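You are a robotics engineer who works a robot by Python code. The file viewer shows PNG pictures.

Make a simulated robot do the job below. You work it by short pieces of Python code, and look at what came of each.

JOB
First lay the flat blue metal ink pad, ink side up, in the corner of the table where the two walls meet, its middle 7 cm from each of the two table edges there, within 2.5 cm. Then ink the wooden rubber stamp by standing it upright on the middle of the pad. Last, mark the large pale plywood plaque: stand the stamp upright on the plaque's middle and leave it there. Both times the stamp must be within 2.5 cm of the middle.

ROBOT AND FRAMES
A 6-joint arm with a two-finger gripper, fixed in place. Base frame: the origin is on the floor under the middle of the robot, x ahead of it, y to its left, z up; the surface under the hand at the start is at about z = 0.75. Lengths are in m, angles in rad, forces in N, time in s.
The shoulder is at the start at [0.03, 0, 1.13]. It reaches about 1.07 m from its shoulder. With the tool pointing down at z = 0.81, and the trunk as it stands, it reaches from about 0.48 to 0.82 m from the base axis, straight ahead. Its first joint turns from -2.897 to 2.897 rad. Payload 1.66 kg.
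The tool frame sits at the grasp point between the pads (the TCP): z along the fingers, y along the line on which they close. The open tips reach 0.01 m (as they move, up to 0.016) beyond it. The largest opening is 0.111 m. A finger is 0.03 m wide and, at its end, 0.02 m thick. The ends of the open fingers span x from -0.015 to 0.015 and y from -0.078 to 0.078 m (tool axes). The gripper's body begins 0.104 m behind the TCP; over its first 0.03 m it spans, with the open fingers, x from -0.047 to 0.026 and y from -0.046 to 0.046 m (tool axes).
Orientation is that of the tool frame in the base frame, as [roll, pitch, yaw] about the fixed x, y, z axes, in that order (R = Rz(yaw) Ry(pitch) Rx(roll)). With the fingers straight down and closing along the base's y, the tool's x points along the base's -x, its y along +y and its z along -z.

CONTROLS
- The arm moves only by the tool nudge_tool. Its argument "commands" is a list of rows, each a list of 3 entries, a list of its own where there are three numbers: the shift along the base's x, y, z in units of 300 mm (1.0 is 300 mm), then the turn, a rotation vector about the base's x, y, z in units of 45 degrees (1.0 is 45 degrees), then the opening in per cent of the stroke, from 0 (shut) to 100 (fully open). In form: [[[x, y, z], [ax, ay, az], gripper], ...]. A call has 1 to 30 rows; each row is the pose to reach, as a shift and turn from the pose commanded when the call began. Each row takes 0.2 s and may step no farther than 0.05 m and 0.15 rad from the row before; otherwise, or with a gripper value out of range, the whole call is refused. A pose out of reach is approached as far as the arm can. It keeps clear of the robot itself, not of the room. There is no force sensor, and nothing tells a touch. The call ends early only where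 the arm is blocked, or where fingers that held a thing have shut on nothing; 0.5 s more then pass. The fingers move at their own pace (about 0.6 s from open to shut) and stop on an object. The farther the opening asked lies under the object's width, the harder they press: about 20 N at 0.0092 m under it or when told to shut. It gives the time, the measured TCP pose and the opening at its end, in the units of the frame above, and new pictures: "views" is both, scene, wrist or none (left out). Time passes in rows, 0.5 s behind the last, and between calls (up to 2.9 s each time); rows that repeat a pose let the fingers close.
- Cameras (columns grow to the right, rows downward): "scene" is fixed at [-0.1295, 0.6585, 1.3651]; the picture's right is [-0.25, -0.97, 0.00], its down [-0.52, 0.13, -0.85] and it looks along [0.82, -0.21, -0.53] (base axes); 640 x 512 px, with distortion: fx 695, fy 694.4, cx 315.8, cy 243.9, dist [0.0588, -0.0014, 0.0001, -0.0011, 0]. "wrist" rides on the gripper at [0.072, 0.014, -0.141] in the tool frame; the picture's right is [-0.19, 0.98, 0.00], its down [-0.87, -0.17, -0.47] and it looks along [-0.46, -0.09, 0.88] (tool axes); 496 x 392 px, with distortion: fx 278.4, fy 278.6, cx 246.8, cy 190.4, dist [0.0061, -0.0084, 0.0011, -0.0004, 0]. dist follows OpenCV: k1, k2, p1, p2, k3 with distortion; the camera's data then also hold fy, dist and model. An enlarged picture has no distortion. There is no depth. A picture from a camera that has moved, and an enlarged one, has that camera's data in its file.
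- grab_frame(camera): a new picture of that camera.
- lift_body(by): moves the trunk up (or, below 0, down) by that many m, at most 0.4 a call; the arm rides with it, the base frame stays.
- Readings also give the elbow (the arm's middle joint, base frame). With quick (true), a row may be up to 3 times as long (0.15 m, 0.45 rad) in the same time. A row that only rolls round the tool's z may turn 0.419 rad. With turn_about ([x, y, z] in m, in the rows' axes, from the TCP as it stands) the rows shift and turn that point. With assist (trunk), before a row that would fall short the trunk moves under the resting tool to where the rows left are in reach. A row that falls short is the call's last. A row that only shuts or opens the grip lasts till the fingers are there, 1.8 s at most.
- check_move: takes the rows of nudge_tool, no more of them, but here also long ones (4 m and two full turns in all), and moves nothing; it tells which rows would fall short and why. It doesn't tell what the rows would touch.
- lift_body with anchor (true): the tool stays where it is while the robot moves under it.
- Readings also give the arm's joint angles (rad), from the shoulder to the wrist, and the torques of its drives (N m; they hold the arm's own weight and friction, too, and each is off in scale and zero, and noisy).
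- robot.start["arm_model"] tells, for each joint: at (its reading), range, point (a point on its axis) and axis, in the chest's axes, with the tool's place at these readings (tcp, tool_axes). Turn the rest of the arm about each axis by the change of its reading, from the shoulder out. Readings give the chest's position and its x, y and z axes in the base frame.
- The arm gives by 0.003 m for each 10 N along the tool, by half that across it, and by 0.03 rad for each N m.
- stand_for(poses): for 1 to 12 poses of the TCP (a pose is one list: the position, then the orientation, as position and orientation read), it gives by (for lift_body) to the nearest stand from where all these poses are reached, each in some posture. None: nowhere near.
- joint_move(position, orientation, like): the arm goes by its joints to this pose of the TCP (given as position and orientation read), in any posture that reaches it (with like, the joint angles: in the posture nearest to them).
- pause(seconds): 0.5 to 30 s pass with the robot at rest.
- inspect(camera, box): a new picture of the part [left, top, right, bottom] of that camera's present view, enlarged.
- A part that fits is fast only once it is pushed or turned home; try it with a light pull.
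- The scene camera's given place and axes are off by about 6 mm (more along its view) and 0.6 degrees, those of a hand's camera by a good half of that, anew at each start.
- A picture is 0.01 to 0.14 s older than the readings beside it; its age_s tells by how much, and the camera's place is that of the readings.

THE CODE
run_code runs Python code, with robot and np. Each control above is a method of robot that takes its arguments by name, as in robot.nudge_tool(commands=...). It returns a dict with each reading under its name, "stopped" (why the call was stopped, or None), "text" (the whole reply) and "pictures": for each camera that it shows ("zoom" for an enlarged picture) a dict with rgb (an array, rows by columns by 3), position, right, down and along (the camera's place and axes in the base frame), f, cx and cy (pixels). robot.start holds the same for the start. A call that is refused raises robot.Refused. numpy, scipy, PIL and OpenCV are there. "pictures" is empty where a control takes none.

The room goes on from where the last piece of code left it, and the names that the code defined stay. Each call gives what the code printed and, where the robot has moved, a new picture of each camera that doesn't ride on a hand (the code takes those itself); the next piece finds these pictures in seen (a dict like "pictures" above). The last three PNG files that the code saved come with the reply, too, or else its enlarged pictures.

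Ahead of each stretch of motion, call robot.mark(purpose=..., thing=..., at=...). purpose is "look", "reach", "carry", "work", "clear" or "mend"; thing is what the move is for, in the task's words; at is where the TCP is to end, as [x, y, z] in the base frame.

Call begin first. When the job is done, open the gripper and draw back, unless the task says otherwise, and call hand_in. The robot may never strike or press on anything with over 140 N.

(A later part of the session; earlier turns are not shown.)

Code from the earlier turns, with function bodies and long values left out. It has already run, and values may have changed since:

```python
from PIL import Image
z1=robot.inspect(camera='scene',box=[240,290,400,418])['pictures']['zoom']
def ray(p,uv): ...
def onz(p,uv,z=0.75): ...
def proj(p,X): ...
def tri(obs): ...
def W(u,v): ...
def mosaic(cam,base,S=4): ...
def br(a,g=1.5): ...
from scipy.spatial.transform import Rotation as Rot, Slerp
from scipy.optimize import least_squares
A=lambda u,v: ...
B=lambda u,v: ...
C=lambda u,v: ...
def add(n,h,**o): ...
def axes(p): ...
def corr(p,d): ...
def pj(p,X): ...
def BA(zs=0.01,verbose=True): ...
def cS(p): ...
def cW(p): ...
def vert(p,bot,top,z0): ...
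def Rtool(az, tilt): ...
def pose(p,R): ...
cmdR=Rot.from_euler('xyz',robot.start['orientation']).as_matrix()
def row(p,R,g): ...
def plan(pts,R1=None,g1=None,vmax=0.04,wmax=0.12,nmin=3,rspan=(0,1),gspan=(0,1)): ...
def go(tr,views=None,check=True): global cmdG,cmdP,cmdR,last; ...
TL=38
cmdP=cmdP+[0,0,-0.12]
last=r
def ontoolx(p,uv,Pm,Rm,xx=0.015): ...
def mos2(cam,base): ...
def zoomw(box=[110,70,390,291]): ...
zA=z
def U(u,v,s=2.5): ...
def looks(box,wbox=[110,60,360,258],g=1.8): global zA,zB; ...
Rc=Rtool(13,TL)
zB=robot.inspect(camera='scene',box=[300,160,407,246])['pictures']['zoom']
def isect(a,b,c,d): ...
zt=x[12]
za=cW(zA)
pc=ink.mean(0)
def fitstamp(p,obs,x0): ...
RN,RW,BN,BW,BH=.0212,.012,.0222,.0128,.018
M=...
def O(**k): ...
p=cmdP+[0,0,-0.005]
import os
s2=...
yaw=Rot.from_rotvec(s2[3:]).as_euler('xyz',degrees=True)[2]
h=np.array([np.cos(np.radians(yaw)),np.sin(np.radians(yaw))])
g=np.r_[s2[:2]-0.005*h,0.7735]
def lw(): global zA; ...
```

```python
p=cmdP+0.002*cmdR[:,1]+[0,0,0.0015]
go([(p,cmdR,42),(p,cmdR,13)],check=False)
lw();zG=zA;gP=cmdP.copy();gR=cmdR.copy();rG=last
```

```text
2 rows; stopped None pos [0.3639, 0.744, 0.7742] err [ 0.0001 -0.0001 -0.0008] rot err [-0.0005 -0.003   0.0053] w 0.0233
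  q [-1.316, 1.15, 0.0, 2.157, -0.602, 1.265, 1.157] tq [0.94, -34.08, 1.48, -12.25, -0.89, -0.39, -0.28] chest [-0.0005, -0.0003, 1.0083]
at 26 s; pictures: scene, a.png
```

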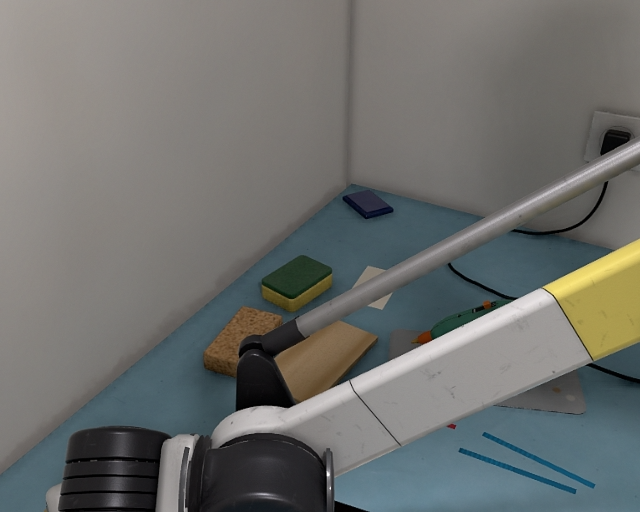

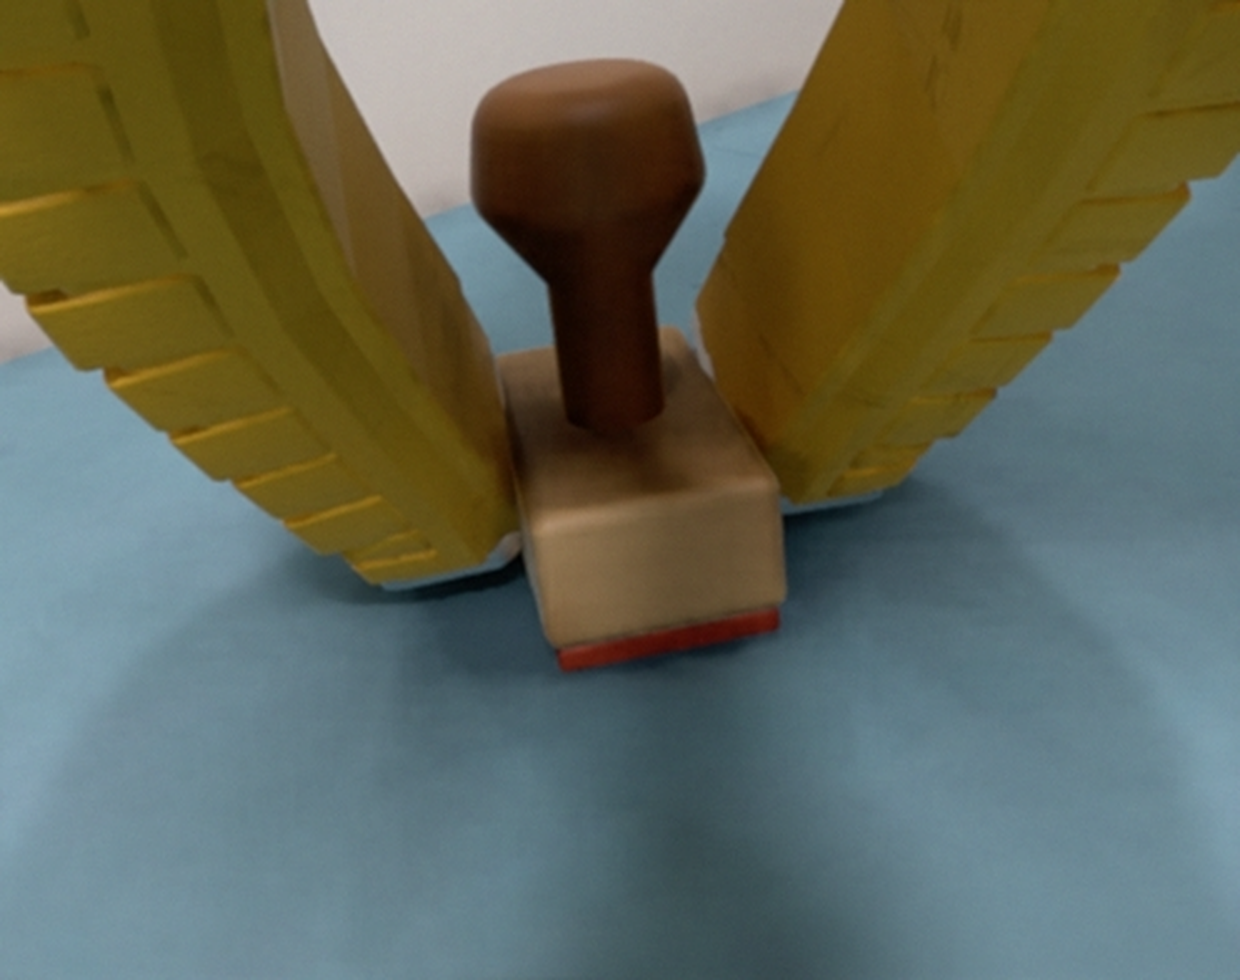

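```python
h=np.array([np.cos(np.radians(13)),np.sin(np.radians(13))]);g=np.r_[pc[:2]-0.005*h,0.787]
robot.mark(purpose='carry',thing='wooden rubber stamp',at=[float(v) for v in g])
tr=plan([[0.364,0.742,0.85],[0.55,0.55,0.865],[0.84,0.295,0.86],[g[0]-.003,g[1],0.845],[g[0],g[1],0.807]],Rc,vmax=0.042,rspan=(.1,.9))
print(np.array([t[0] for t in tr]))
go(tr)
looks([310,160,417,246],wbox=[110,60,360,258],g=2)
```

```text
[[0.3638 0.744  0.7782]
 [0.3645 0.743  0.7877]
 [0.3677 0.7394 0.8028]
 [0.3764 0.7299 0.821 ]
 [0.3925 0.7129 0.8374]
 [0.4153 0.6891 0.8492]
 [0.4437 0.6597 0.856 ]
 [0.4726 0.6301 0.8587]
 [0.5019 0.6008 0.8604]
 [0.5316 0.5719 0.8616]
 [0.5617 0.5434 0.8625]
 [0.592  0.5151 0.863 ]
 [0.6226 0.4871 0.8631]
 [0.6534 0.4594 0.863 ]
 [0.6844 0.4318 0.8627]
 [0.7156 0.4045 0.8621]
 [0.7472 0.3777 0.8613]
 [0.7794 0.3516 0.8603]
 [0.8124 0.3265 0.8589]
 [0.8468 0.3034 0.8567]
 [0.878  0.288  0.8535]
 [0.9052 0.2822 0.8466]
 [0.9227 0.2789 0.8334]
 [0.9301 0.2776 0.8195]
 [0.9322 0.2773 0.8102]
 [0.9325 0.2773 0.807 ]]
26 rows; stopped None pos [0.9327, 0.2782, 0.8055] err [ 0.0002  0.0009 -0.0015] rot err [-0.0037 -0.0037  0.0003] w 0.0233
  q [-0.314, 1.307, 0.0, 1.878, -0.072, 0.908, 0.11] tq [0.49, -37.55, 1.5, -14.37, -0.16, -1.06, -0.29] chest [-0.0004, -0.0003, 1.0083]
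at 32 s; pictures: scene, a.png, b.png
```

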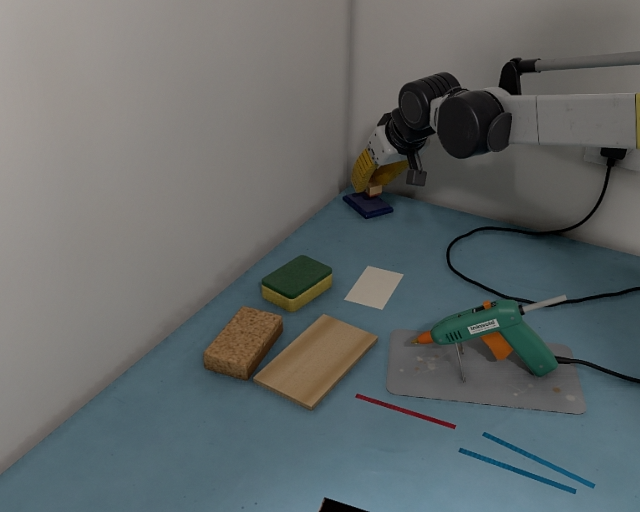

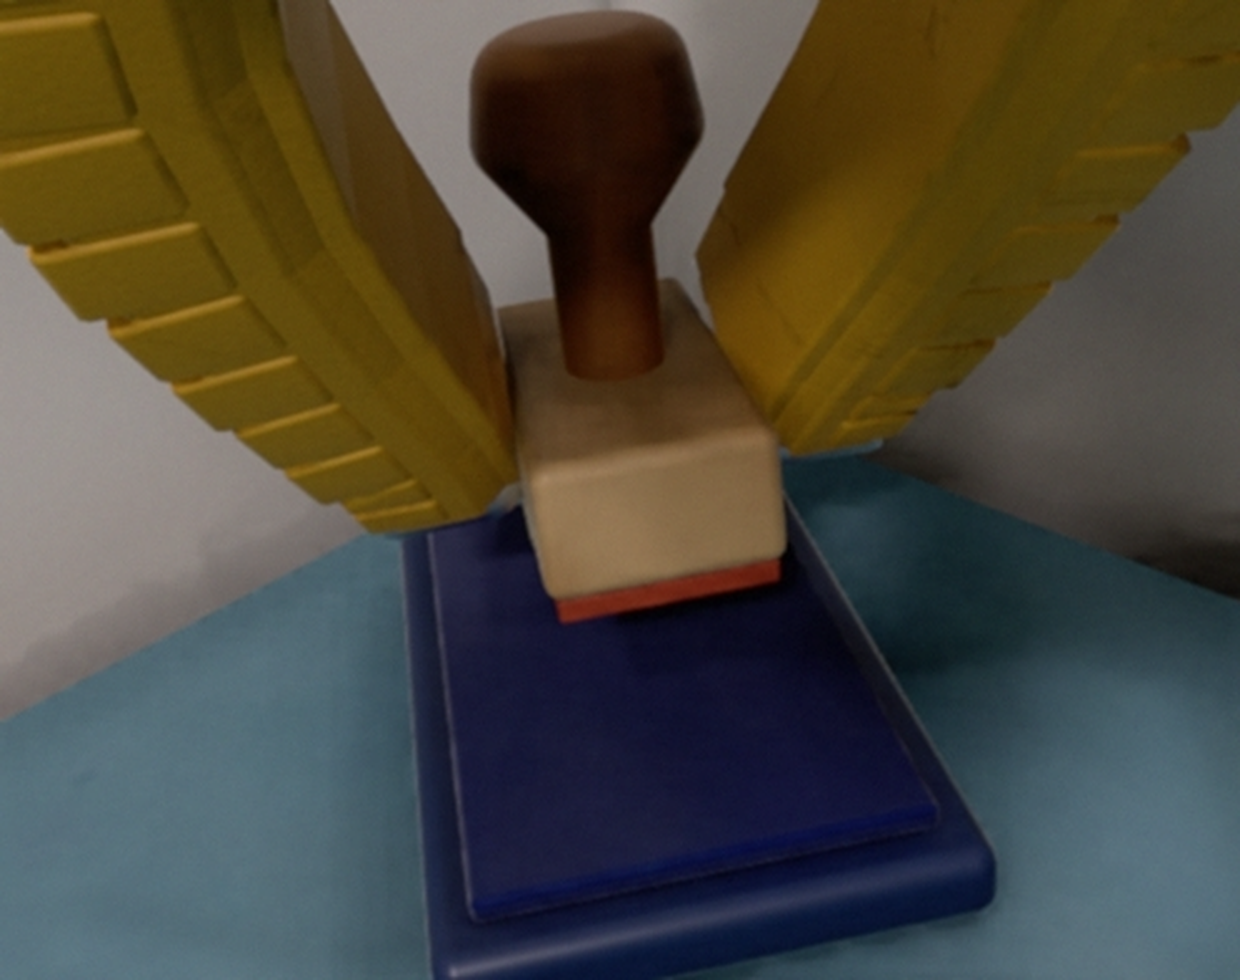

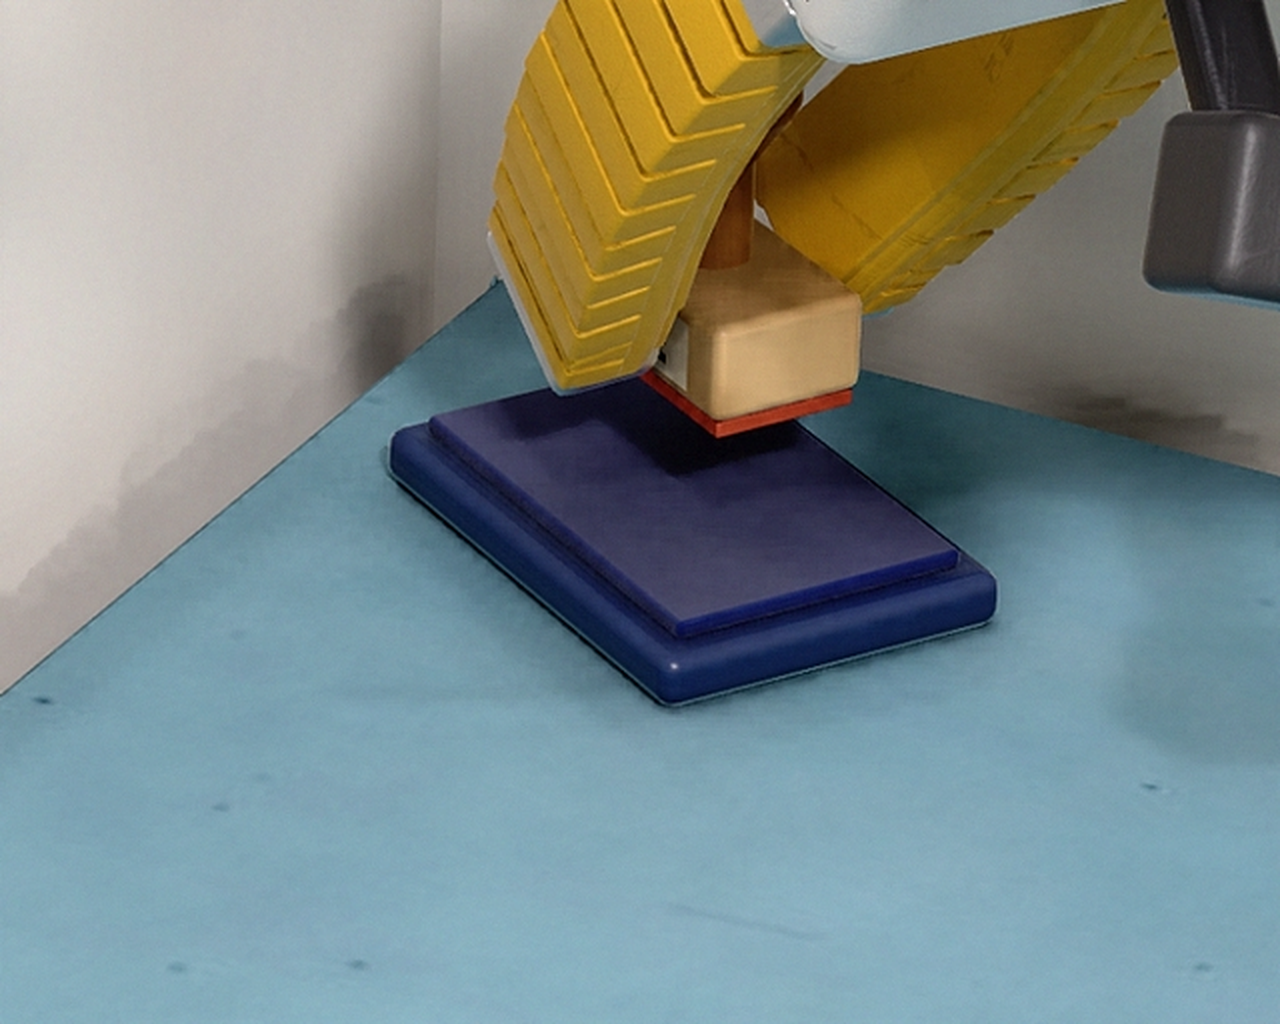

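```python
Q={}
for n,a,b in [('rl',(717,438),(562,625)),('rr',(852,404),(779,580)),('il',(679,624),(473,903)),('ir',(958,551),(936,802))]:
    Q[n],e=tri([(cS(zB),W(*a)),(cW(zA),U(*b))]);print(n,Q[n],np.array(e))
h3=np.r_[h,0];sb=(Q['rl']+Q['rr'])/2+RN*h3;pm=(Q['il']+Q['ir'])/2+.0375*h3;print(sb,pm,sb-pm)
```

```text
rl [0.9116 0.2837 0.7823] [0.0001 0.0001]
rr [0.9169 0.2606 0.7826] [0.0002 0.0002]
il [0.8952 0.2942 0.7607] [0.0002 0.0002]
ir [0.907  0.246  0.7605] [0.0001 0.0001]
[0.9349 0.2769 0.7824] [0.9376 0.2785 0.7606] [-0.0027 -0.0016  0.0218]
at 32 s; pictures: none, as the robot has not moved
```

```python
go(plan([cmdP+[0.002,0.001,-0.0222]],vmax=0.009))
looks([310,160,417,246],wbox=[110,60,360,258],g=2)
```

```text
4 rows; stopped None pos [0.9339, 0.2794, 0.7854] err [-0.0006  0.0011  0.0006] rot err [-0.0032 -0.0056  0.0002] w 0.0245
  q [-0.314, 1.347, 0.0, 1.897, -0.072, 0.906, 0.11] tq [0.59, -35.85, 1.66, -11.56, 0.05, 0.14, -0.34] chest [-0.001, -0.0005, 1.0084]
at 33 s; pictures: scene, a.png, b.png
```

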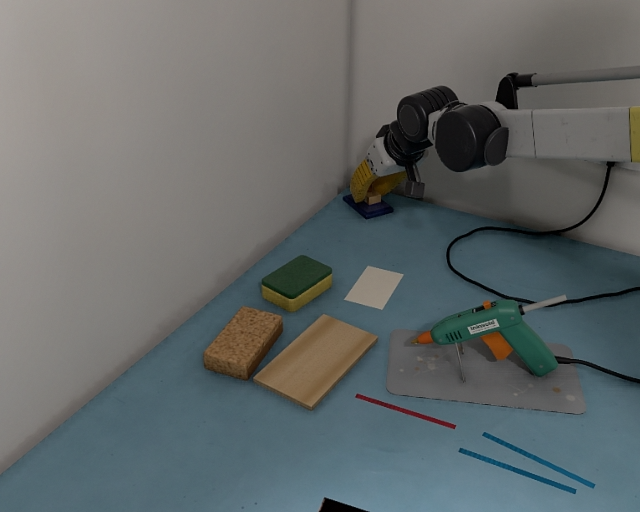

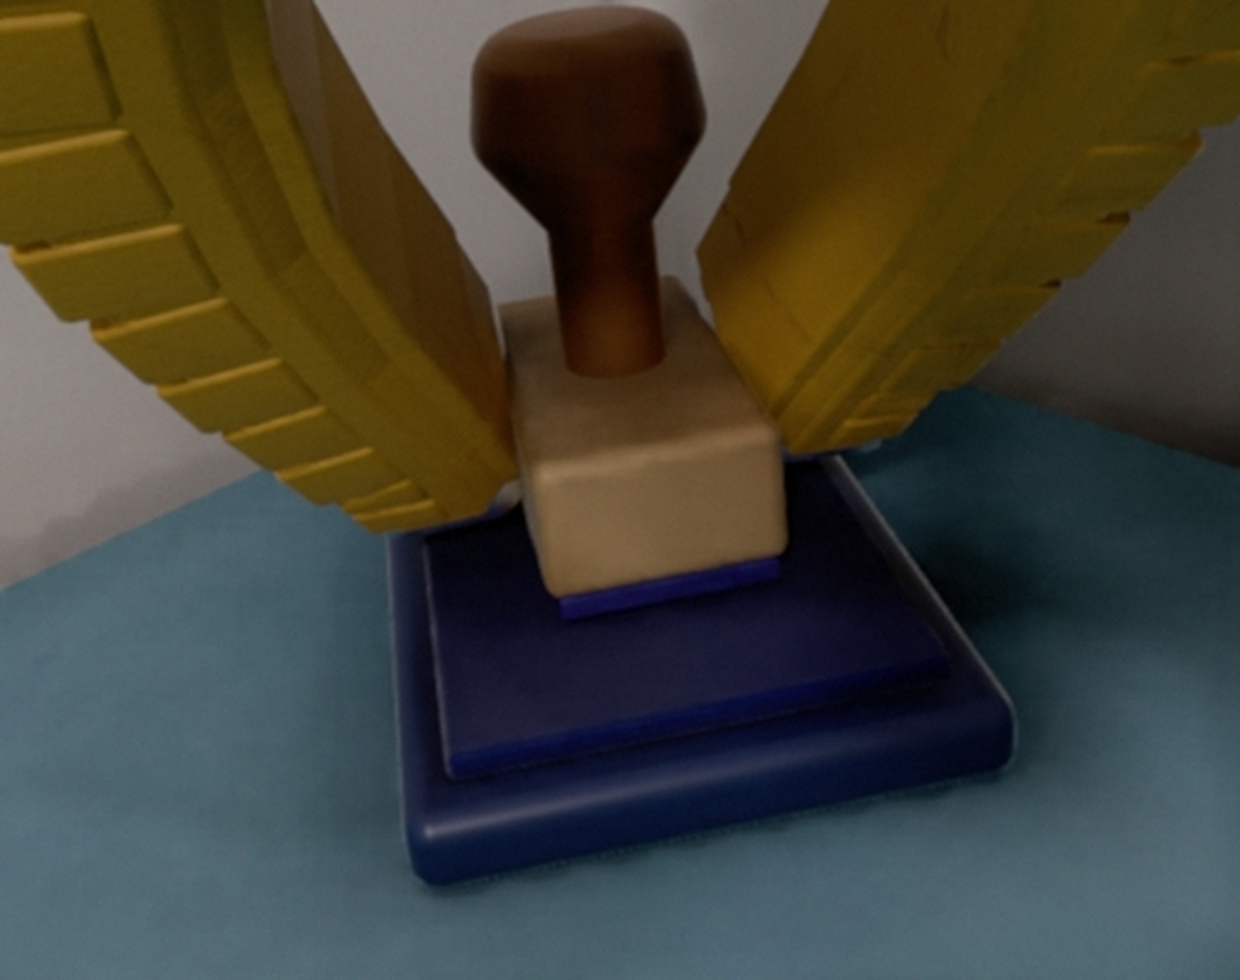

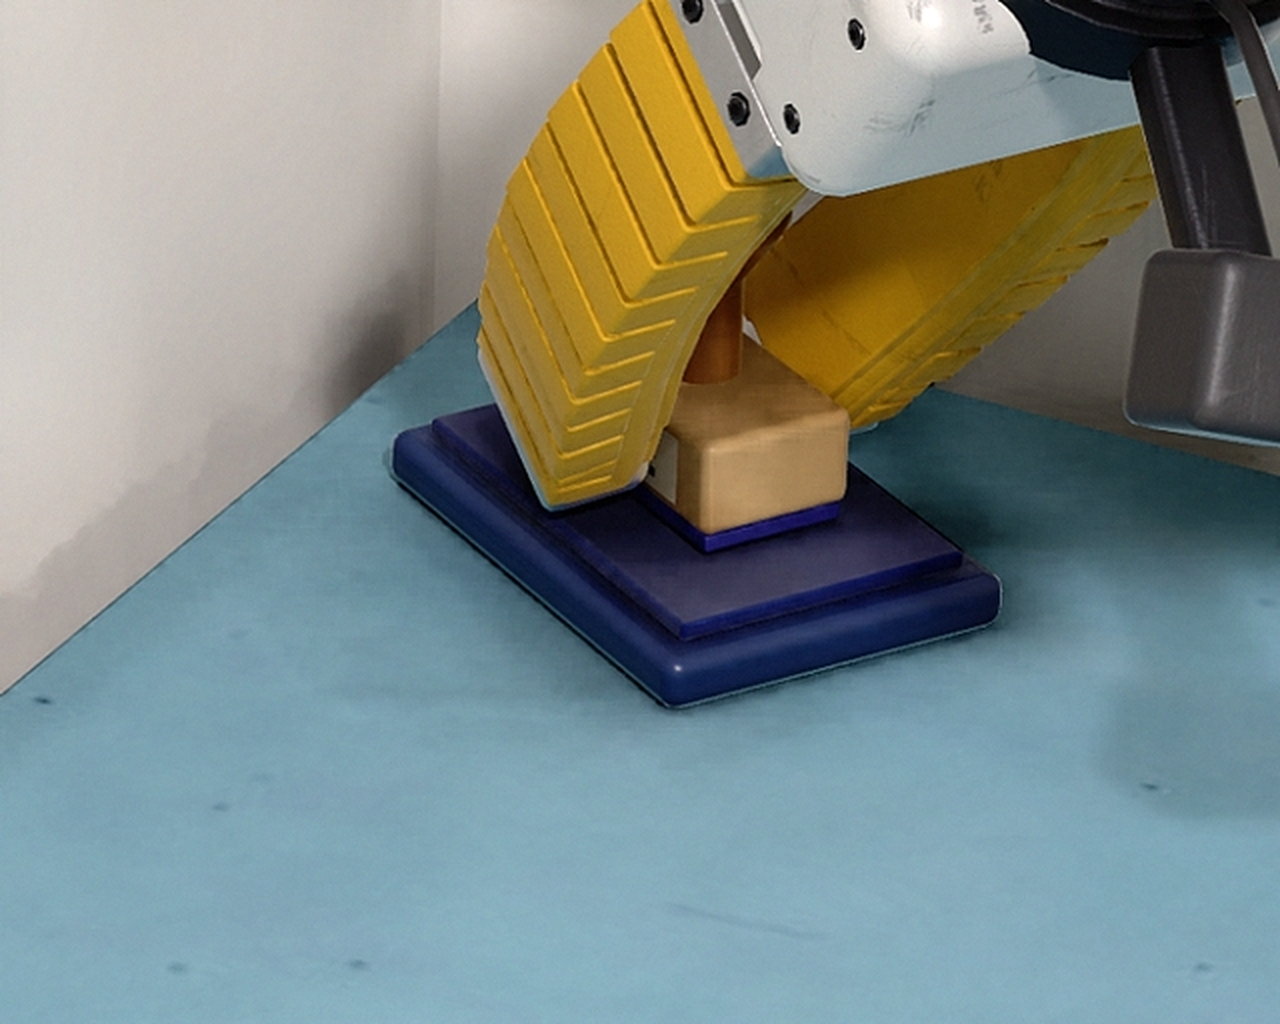

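```python
p=cmdP+[0,0,0.0015]
robot.mark(purpose='work',thing='wooden rubber stamp on the ink pad',at=[float(v) for v in p])
go([(cmdP,cmdR,40),(p,cmdR,40),(p,cmdR,40),(p,cmdR,40)],check=False)
looks([310,160,417,246],wbox=[110,60,360,258],g=2)
```

```text
4 rows; stopped None pos [0.9345, 0.2778, 0.7848] err [ 0.     -0.0005 -0.0015] rot err [-0.0003  0.0032  0.0011] w 0.0447
  q [-0.312, 1.351, 0.0, 1.892, -0.066, 0.913, 0.108] tq [0.62, -37.93, 1.36, -13.87, -0.12, -1.11, -0.28] chest [-0.0005, -0.0003, 1.0083]
at 34 s; pictures: scene, a.png, b.png
```

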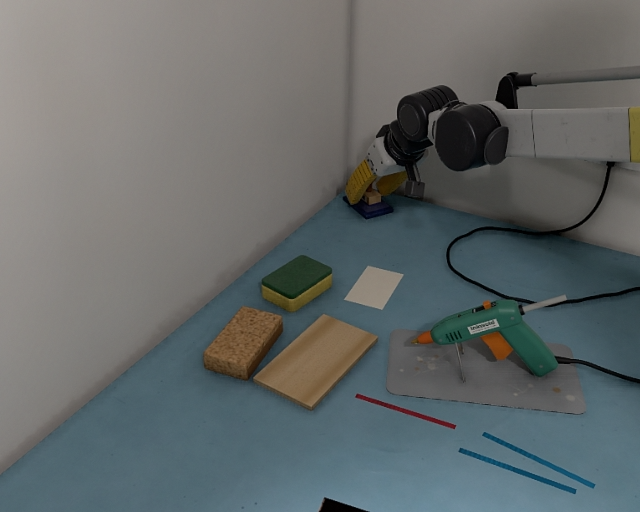

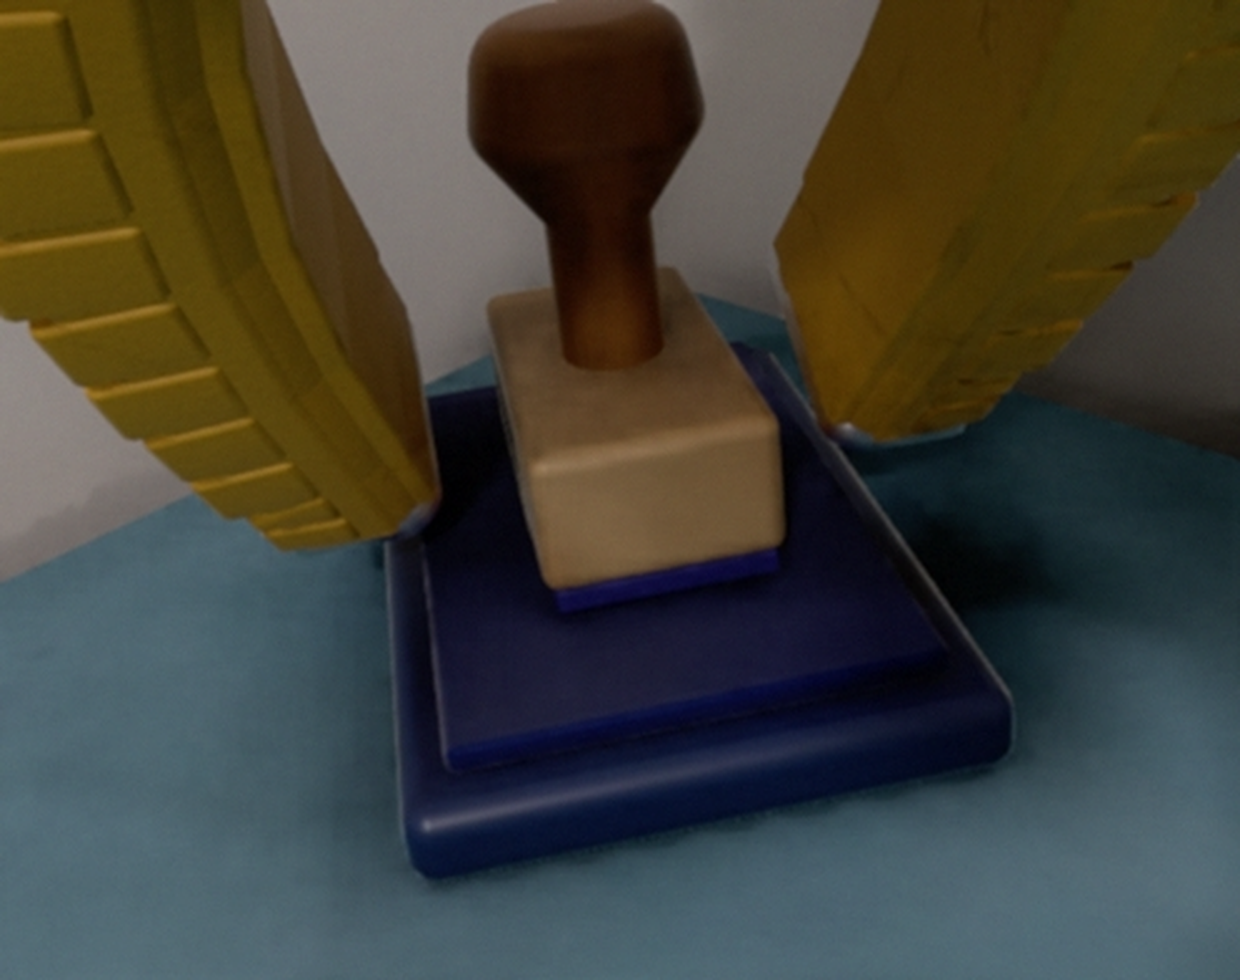

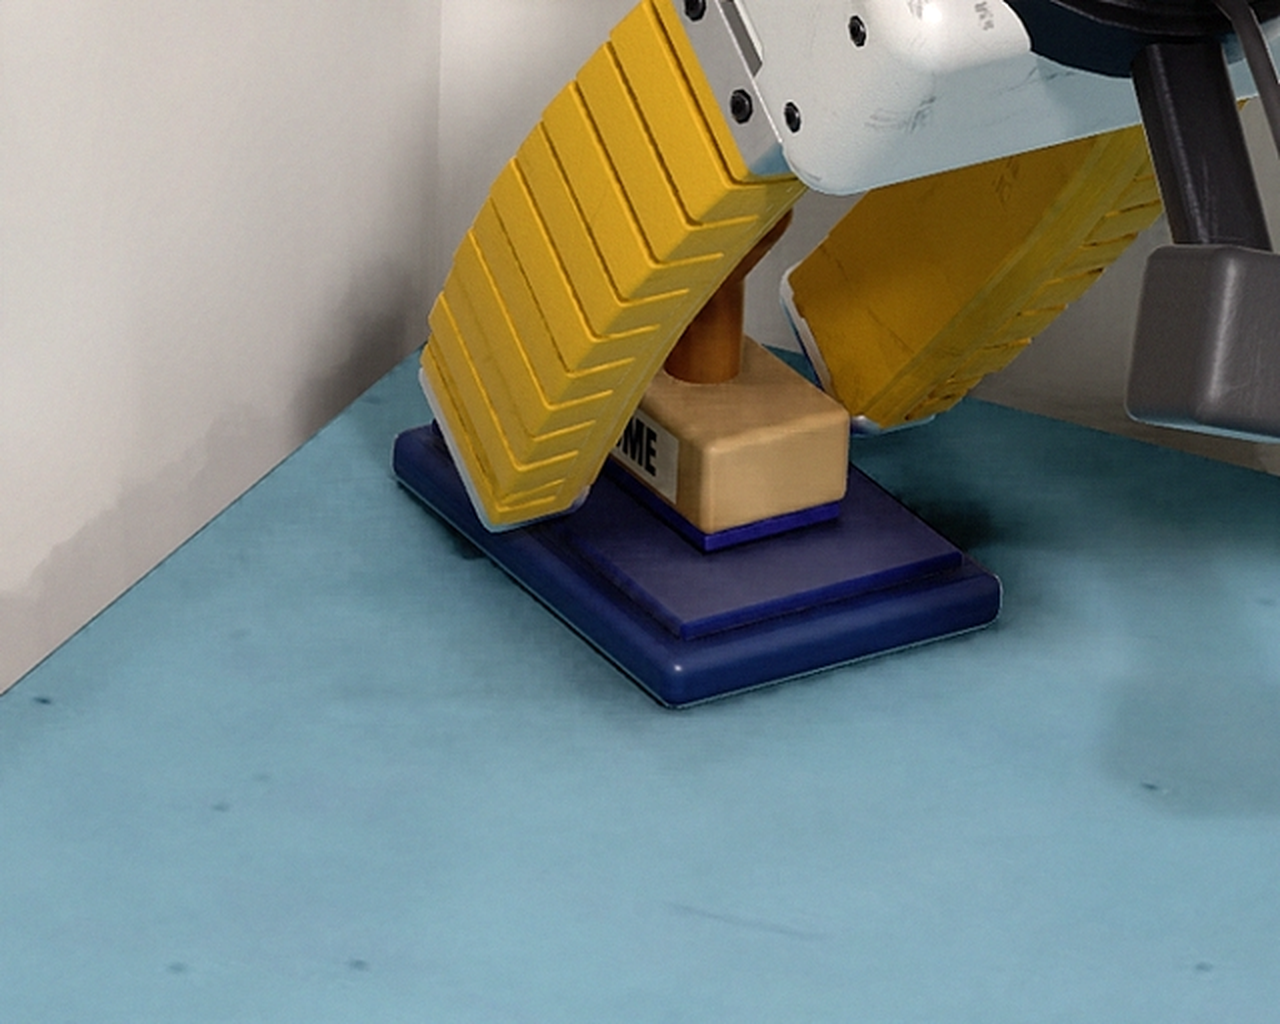

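```python
Z1=cS(z1)
pl=np.array([onz(Z1,u,zt+.008) for u in [(285,466),(51,350),(334,96),(551,186)]]);plC=pl.mean(0);d=pl[2]+pl[3]-pl[0]-pl[1];pa=np.degrees(np.arctan2(d[1],d[0]));print(plC,pa)
h=d[:2]/np.linalg.norm(d[:2]);g=np.r_[plC[:2]-0.003*h,0.7825]
robot.mark(purpose='reach',thing='wooden rubber stamp',at=[float(v) for v in cmdP])
r=go([(cmdP,cmdR,13)],check=False)
assert 0.021<r['width']<0.027
robot.mark(purpose='carry',thing='wooden rubber stamp',at=[float(v) for v in g])
tr=plan([[0.932,0.278,0.845],[0.76,0.34,0.865],[g[0]+.01,g[1]-.006,0.855],[g[0],g[1],0.803]],Rtool(pa,TL),vmax=0.04,rspan=(.1,.9))
print(np.array([t[0] for t in tr]))
go(tr)
looks([245,300,385,412],wbox=[90,20,390,257],g=1.8)
```

```text
[0.5489 0.4759 0.7568] -49.11669184410823
1 rows; stopped None pos [0.9341, 0.2786, 0.7859] err [-0.0004  0.0003 -0.0004] rot err [ 0.0006 -0.0007  0.0001] w 0.0237
  q [-0.312, 1.347, 0.0, 1.894, -0.066, 0.911, 0.108] tq [0.61, -37.25, 1.47, -12.95, -0.11, -0.53, -0.27] chest [-0.0007, -0.0004, 1.0084]
[[0.9342 0.2783 0.7908]
 [0.9314 0.2791 0.8042]
 [0.9207 0.2826 0.8237]
 [0.8962 0.291  0.8419]
 [0.8613 0.3035 0.8527]
 [0.8253 0.3169 0.8572]
 [0.7899 0.3322 0.8598]
 [0.7552 0.3493 0.8613]
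 [0.7212 0.3678 0.8617]
 [0.6879 0.3875 0.8611]
 [0.6553 0.4082 0.8598]
 [0.623  0.4292 0.8564]
 [0.5913 0.4498 0.8482]
 [0.567  0.4654 0.8351]
 [0.5531 0.4743 0.8196]
 [0.548  0.4775 0.8074]
 [0.547  0.4782 0.803 ]]
17 rows; stopped None pos [0.5465, 0.4796, 0.8015] err [-0.0005  0.0014 -0.0015] rot err [-0.003   0.0022  0.0008] w 0.0231
  q [-0.962, 1.096, 0.0, 2.124, -0.648, 1.723, 1.765] tq [0.69, -33.66, 1.58, -11.54, -0.98, 0.04, -0.32] chest [-0.0006, -0.0004, 1.0084]
at 40 s; pictures: scene, a.png, b.png
```

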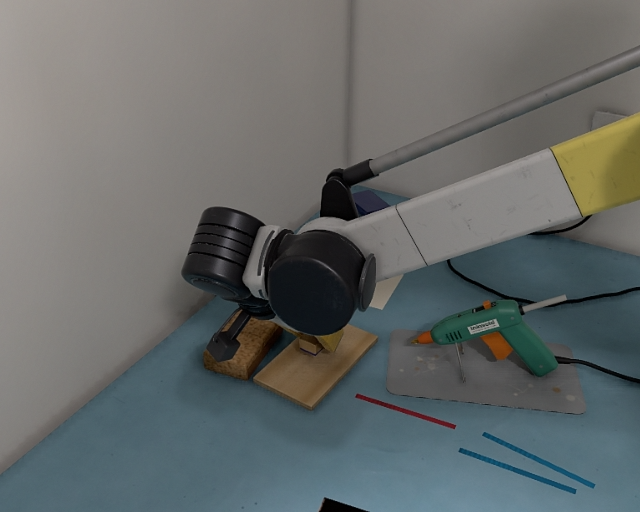

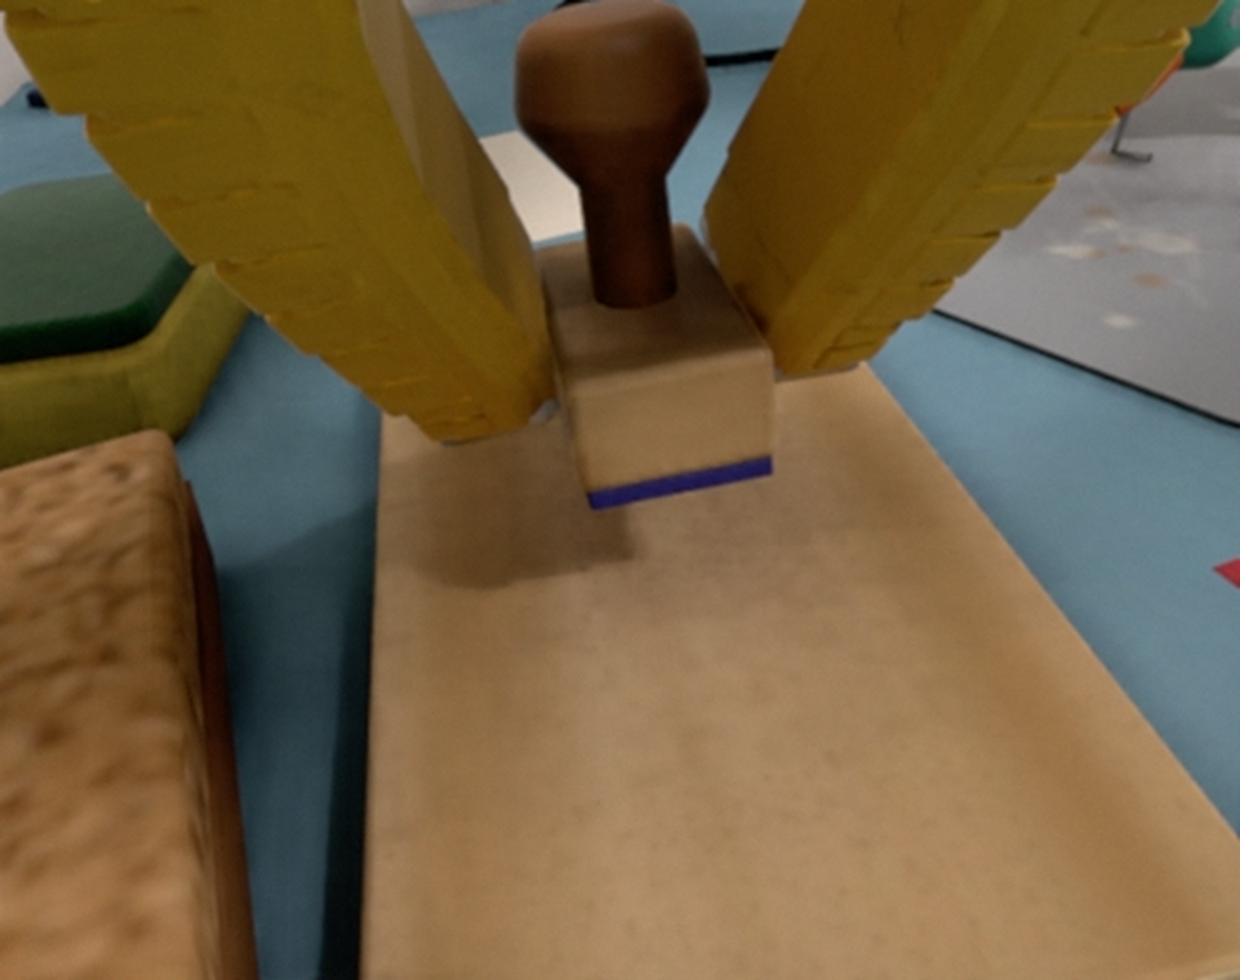

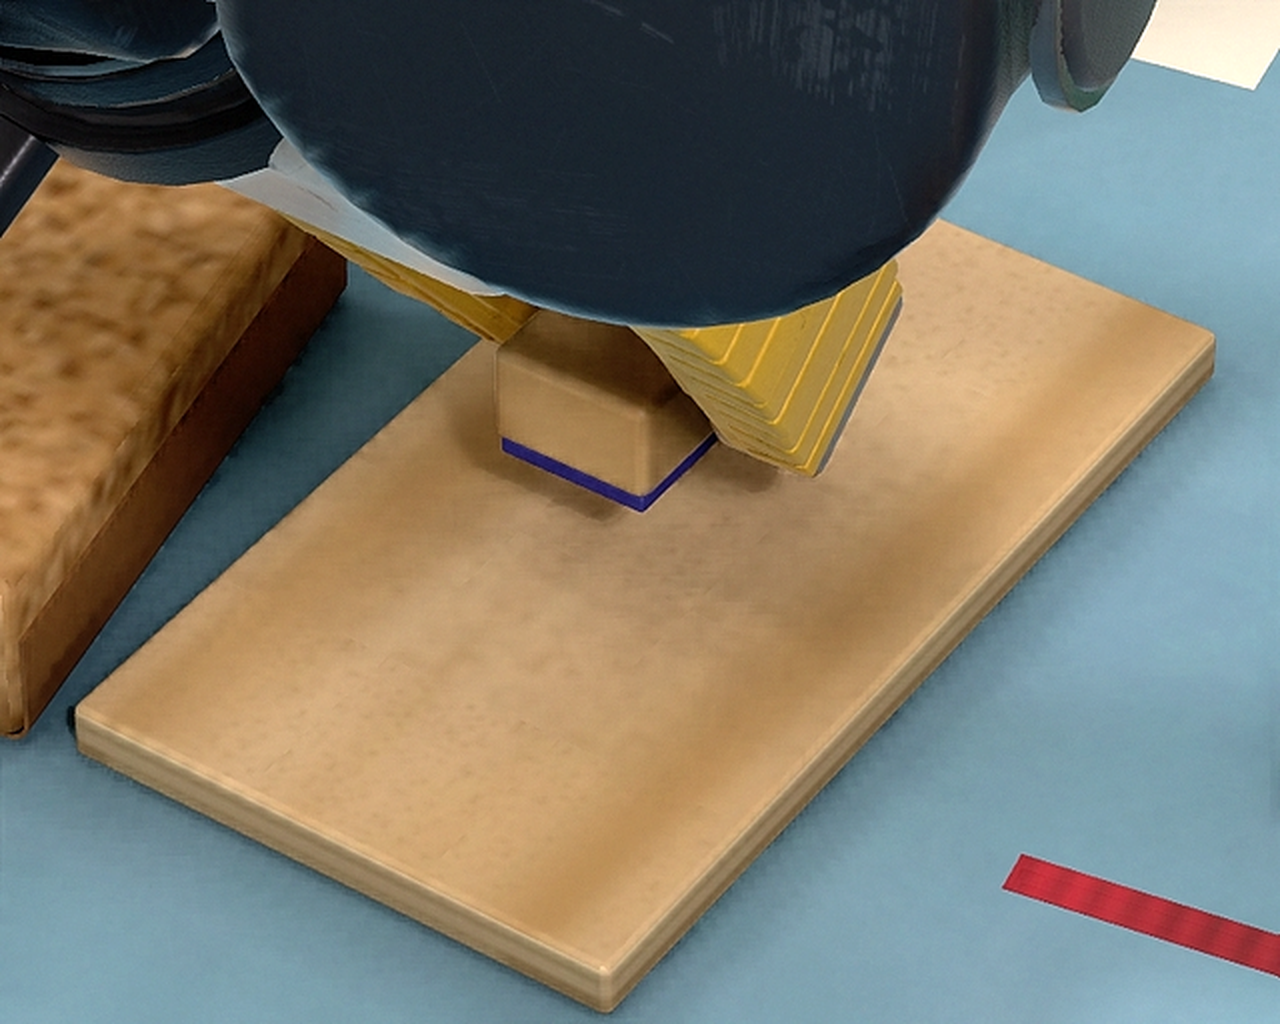

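```python
for n,a,b in [('rl',(502,451),(592,511)),('rr',(641,513),(772,473))]:
    Q[n],e=tri([(cS(zB),W(*a)),(cW(zA),U(*b))]);print(n,Q[n],np.array(e))
h3=np.r_[h,0];sb=(Q['rl']+Q['rr'])/2+RN*h3
pm=(onz(cS(zB),W(73,708),zt+.008)+onz(cS(zB),W(1217,335),zt+.008))/2;print(sb,pm,sb-pm)
assert np.linalg.norm((sb-pm)[:2])<0.006
go(plan([[cmdP[0],cmdP[1]-0.0005,0.7818]],vmax=0.009))
looks([245,300,385,412],wbox=[90,20,390,257],g=1.8)
```

```text
rl [0.5415 0.5016 0.7798] [0.0003 0.0003]
rr [0.5236 0.4862 0.7802] [0.0002 0.0002]
[0.5464 0.4779 0.78  ] [0.5489 0.4757 0.7568] [-0.0025  0.0021  0.0233]
4 rows; stopped None pos [0.5467, 0.4799, 0.7826] err [-0.0003  0.0022  0.0008] rot err [-0.0016 -0.0008  0.0033] w 0.0238
  q [-0.96, 1.127, 0.0, 2.155, -0.649, 1.723, 1.765] tq [-0.36, -32.58, 1.57, -9.36, 0.08, 0.64, -0.33] chest [-0.0006, -0.0004, 1.0084]
at 41 s; pictures: scene, a.png, b.png
```

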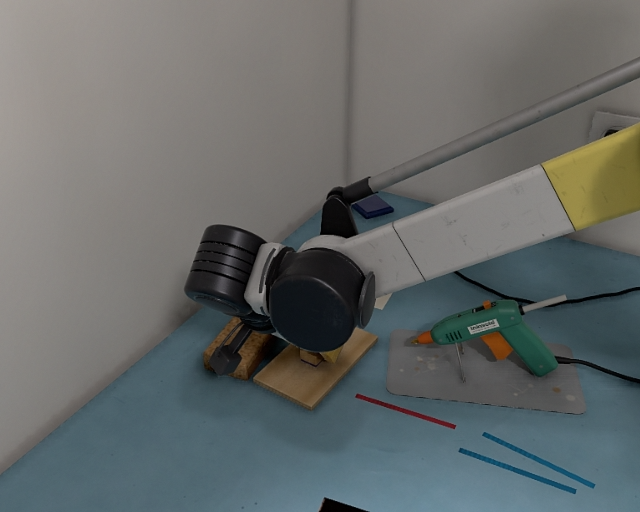

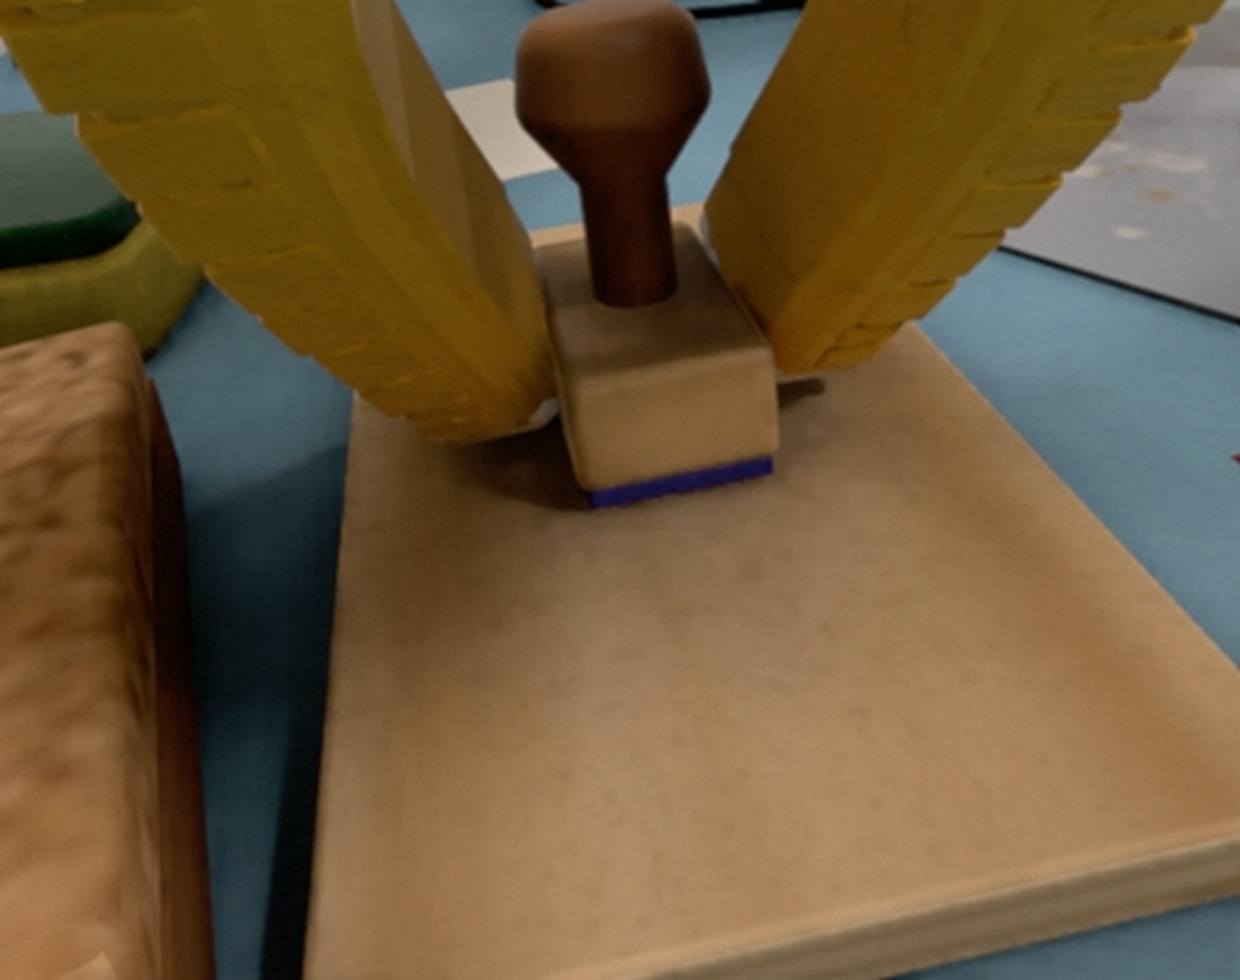

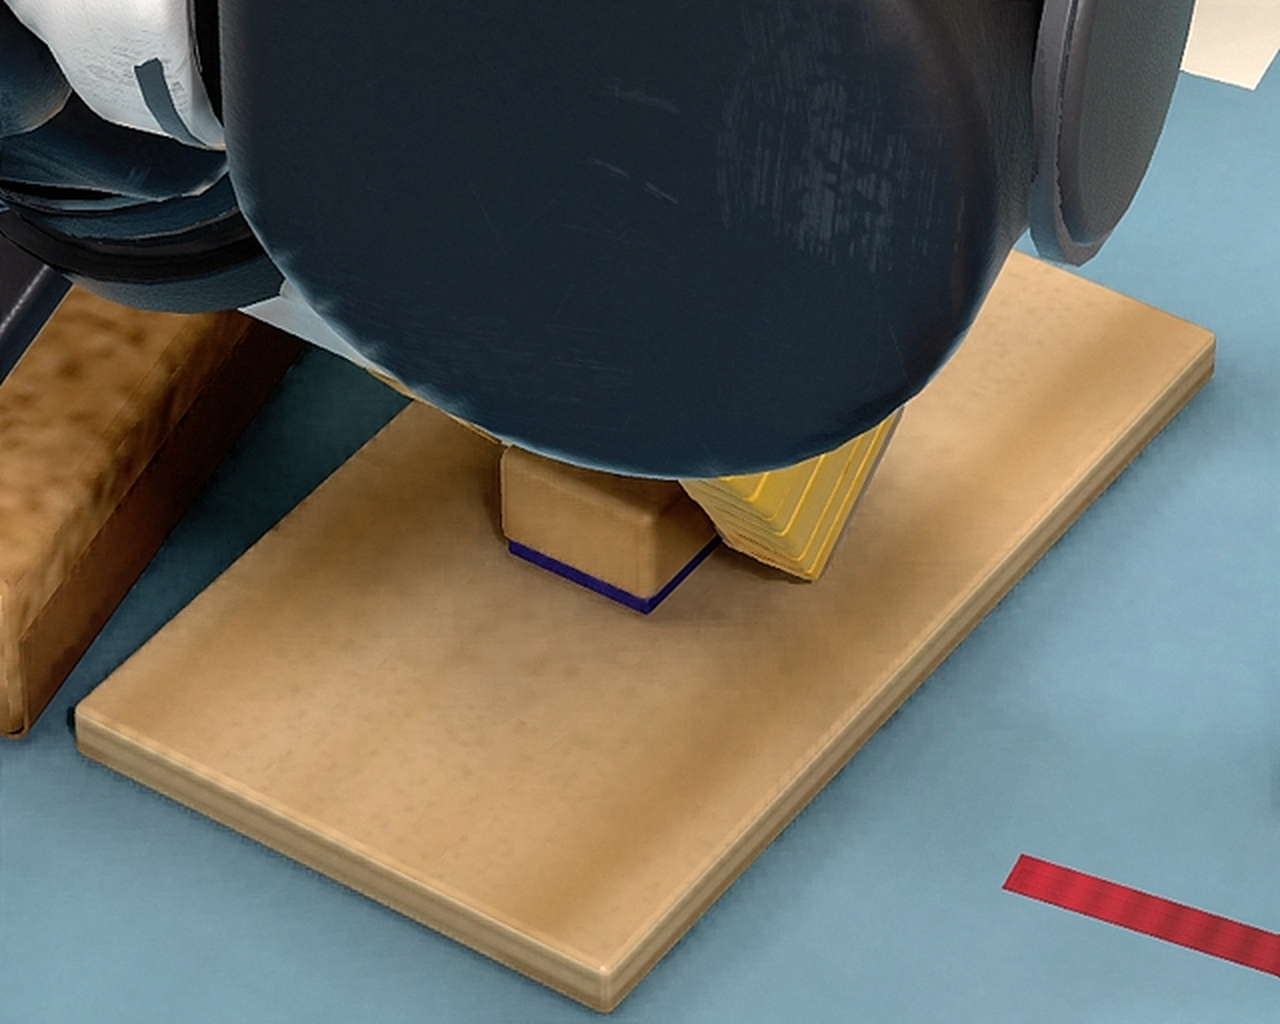

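```python
e=cmdP+np.r_[-0.06*h,0.14]
robot.mark(purpose='clear',thing='wooden rubber stamp',at=[float(v) for v in e])
go([(cmdP,cmdR,52)],check=False)
go(plan([cmdP+[0,0,0.07],e],g1=100,vmax=0.035,gspan=(0.3,1)))
looks([245,300,385,412],wbox=[0,0,496,392],g=1.8)
zP=robot.inspect(camera='scene',box=[315,170,422,256])['pictures']['zoom'];Image.fromarray(br(zP['rgb'],2)).resize((1280,1024),Image.LANCZOS).save('c.png')
```

```text
1 rows; stopped None pos [0.5467, 0.4786, 0.7791] err [-0.0003  0.0009 -0.0027] rot err [-0.001  -0.0015  0.004 ] w 0.0584
  q [-0.96, 1.129, 0.0, 2.161, -0.649, 1.721, 1.765] tq [0.97, -34.03, 1.45, -11.76, -0.93, 0.12, -0.27] chest [-0.0005, -0.0003, 1.0083]
6 rows; stopped None pos [0.5063, 0.5253, 0.9224] err [-0.0014  0.0023  0.0006] rot err [0.0021 0.0025 0.0003] w 0.111
  q [-1.038, 0.983, 0.0, 1.857, -0.634, 1.768, 1.831] tq [0.74, -33.37, 1.53, -12.73, -1.06, 0.14, -0.3] chest [-0.0006, -0.0003, 1.0083]
at 43 s; pictures: scene, a.png, b.png, c.png
```

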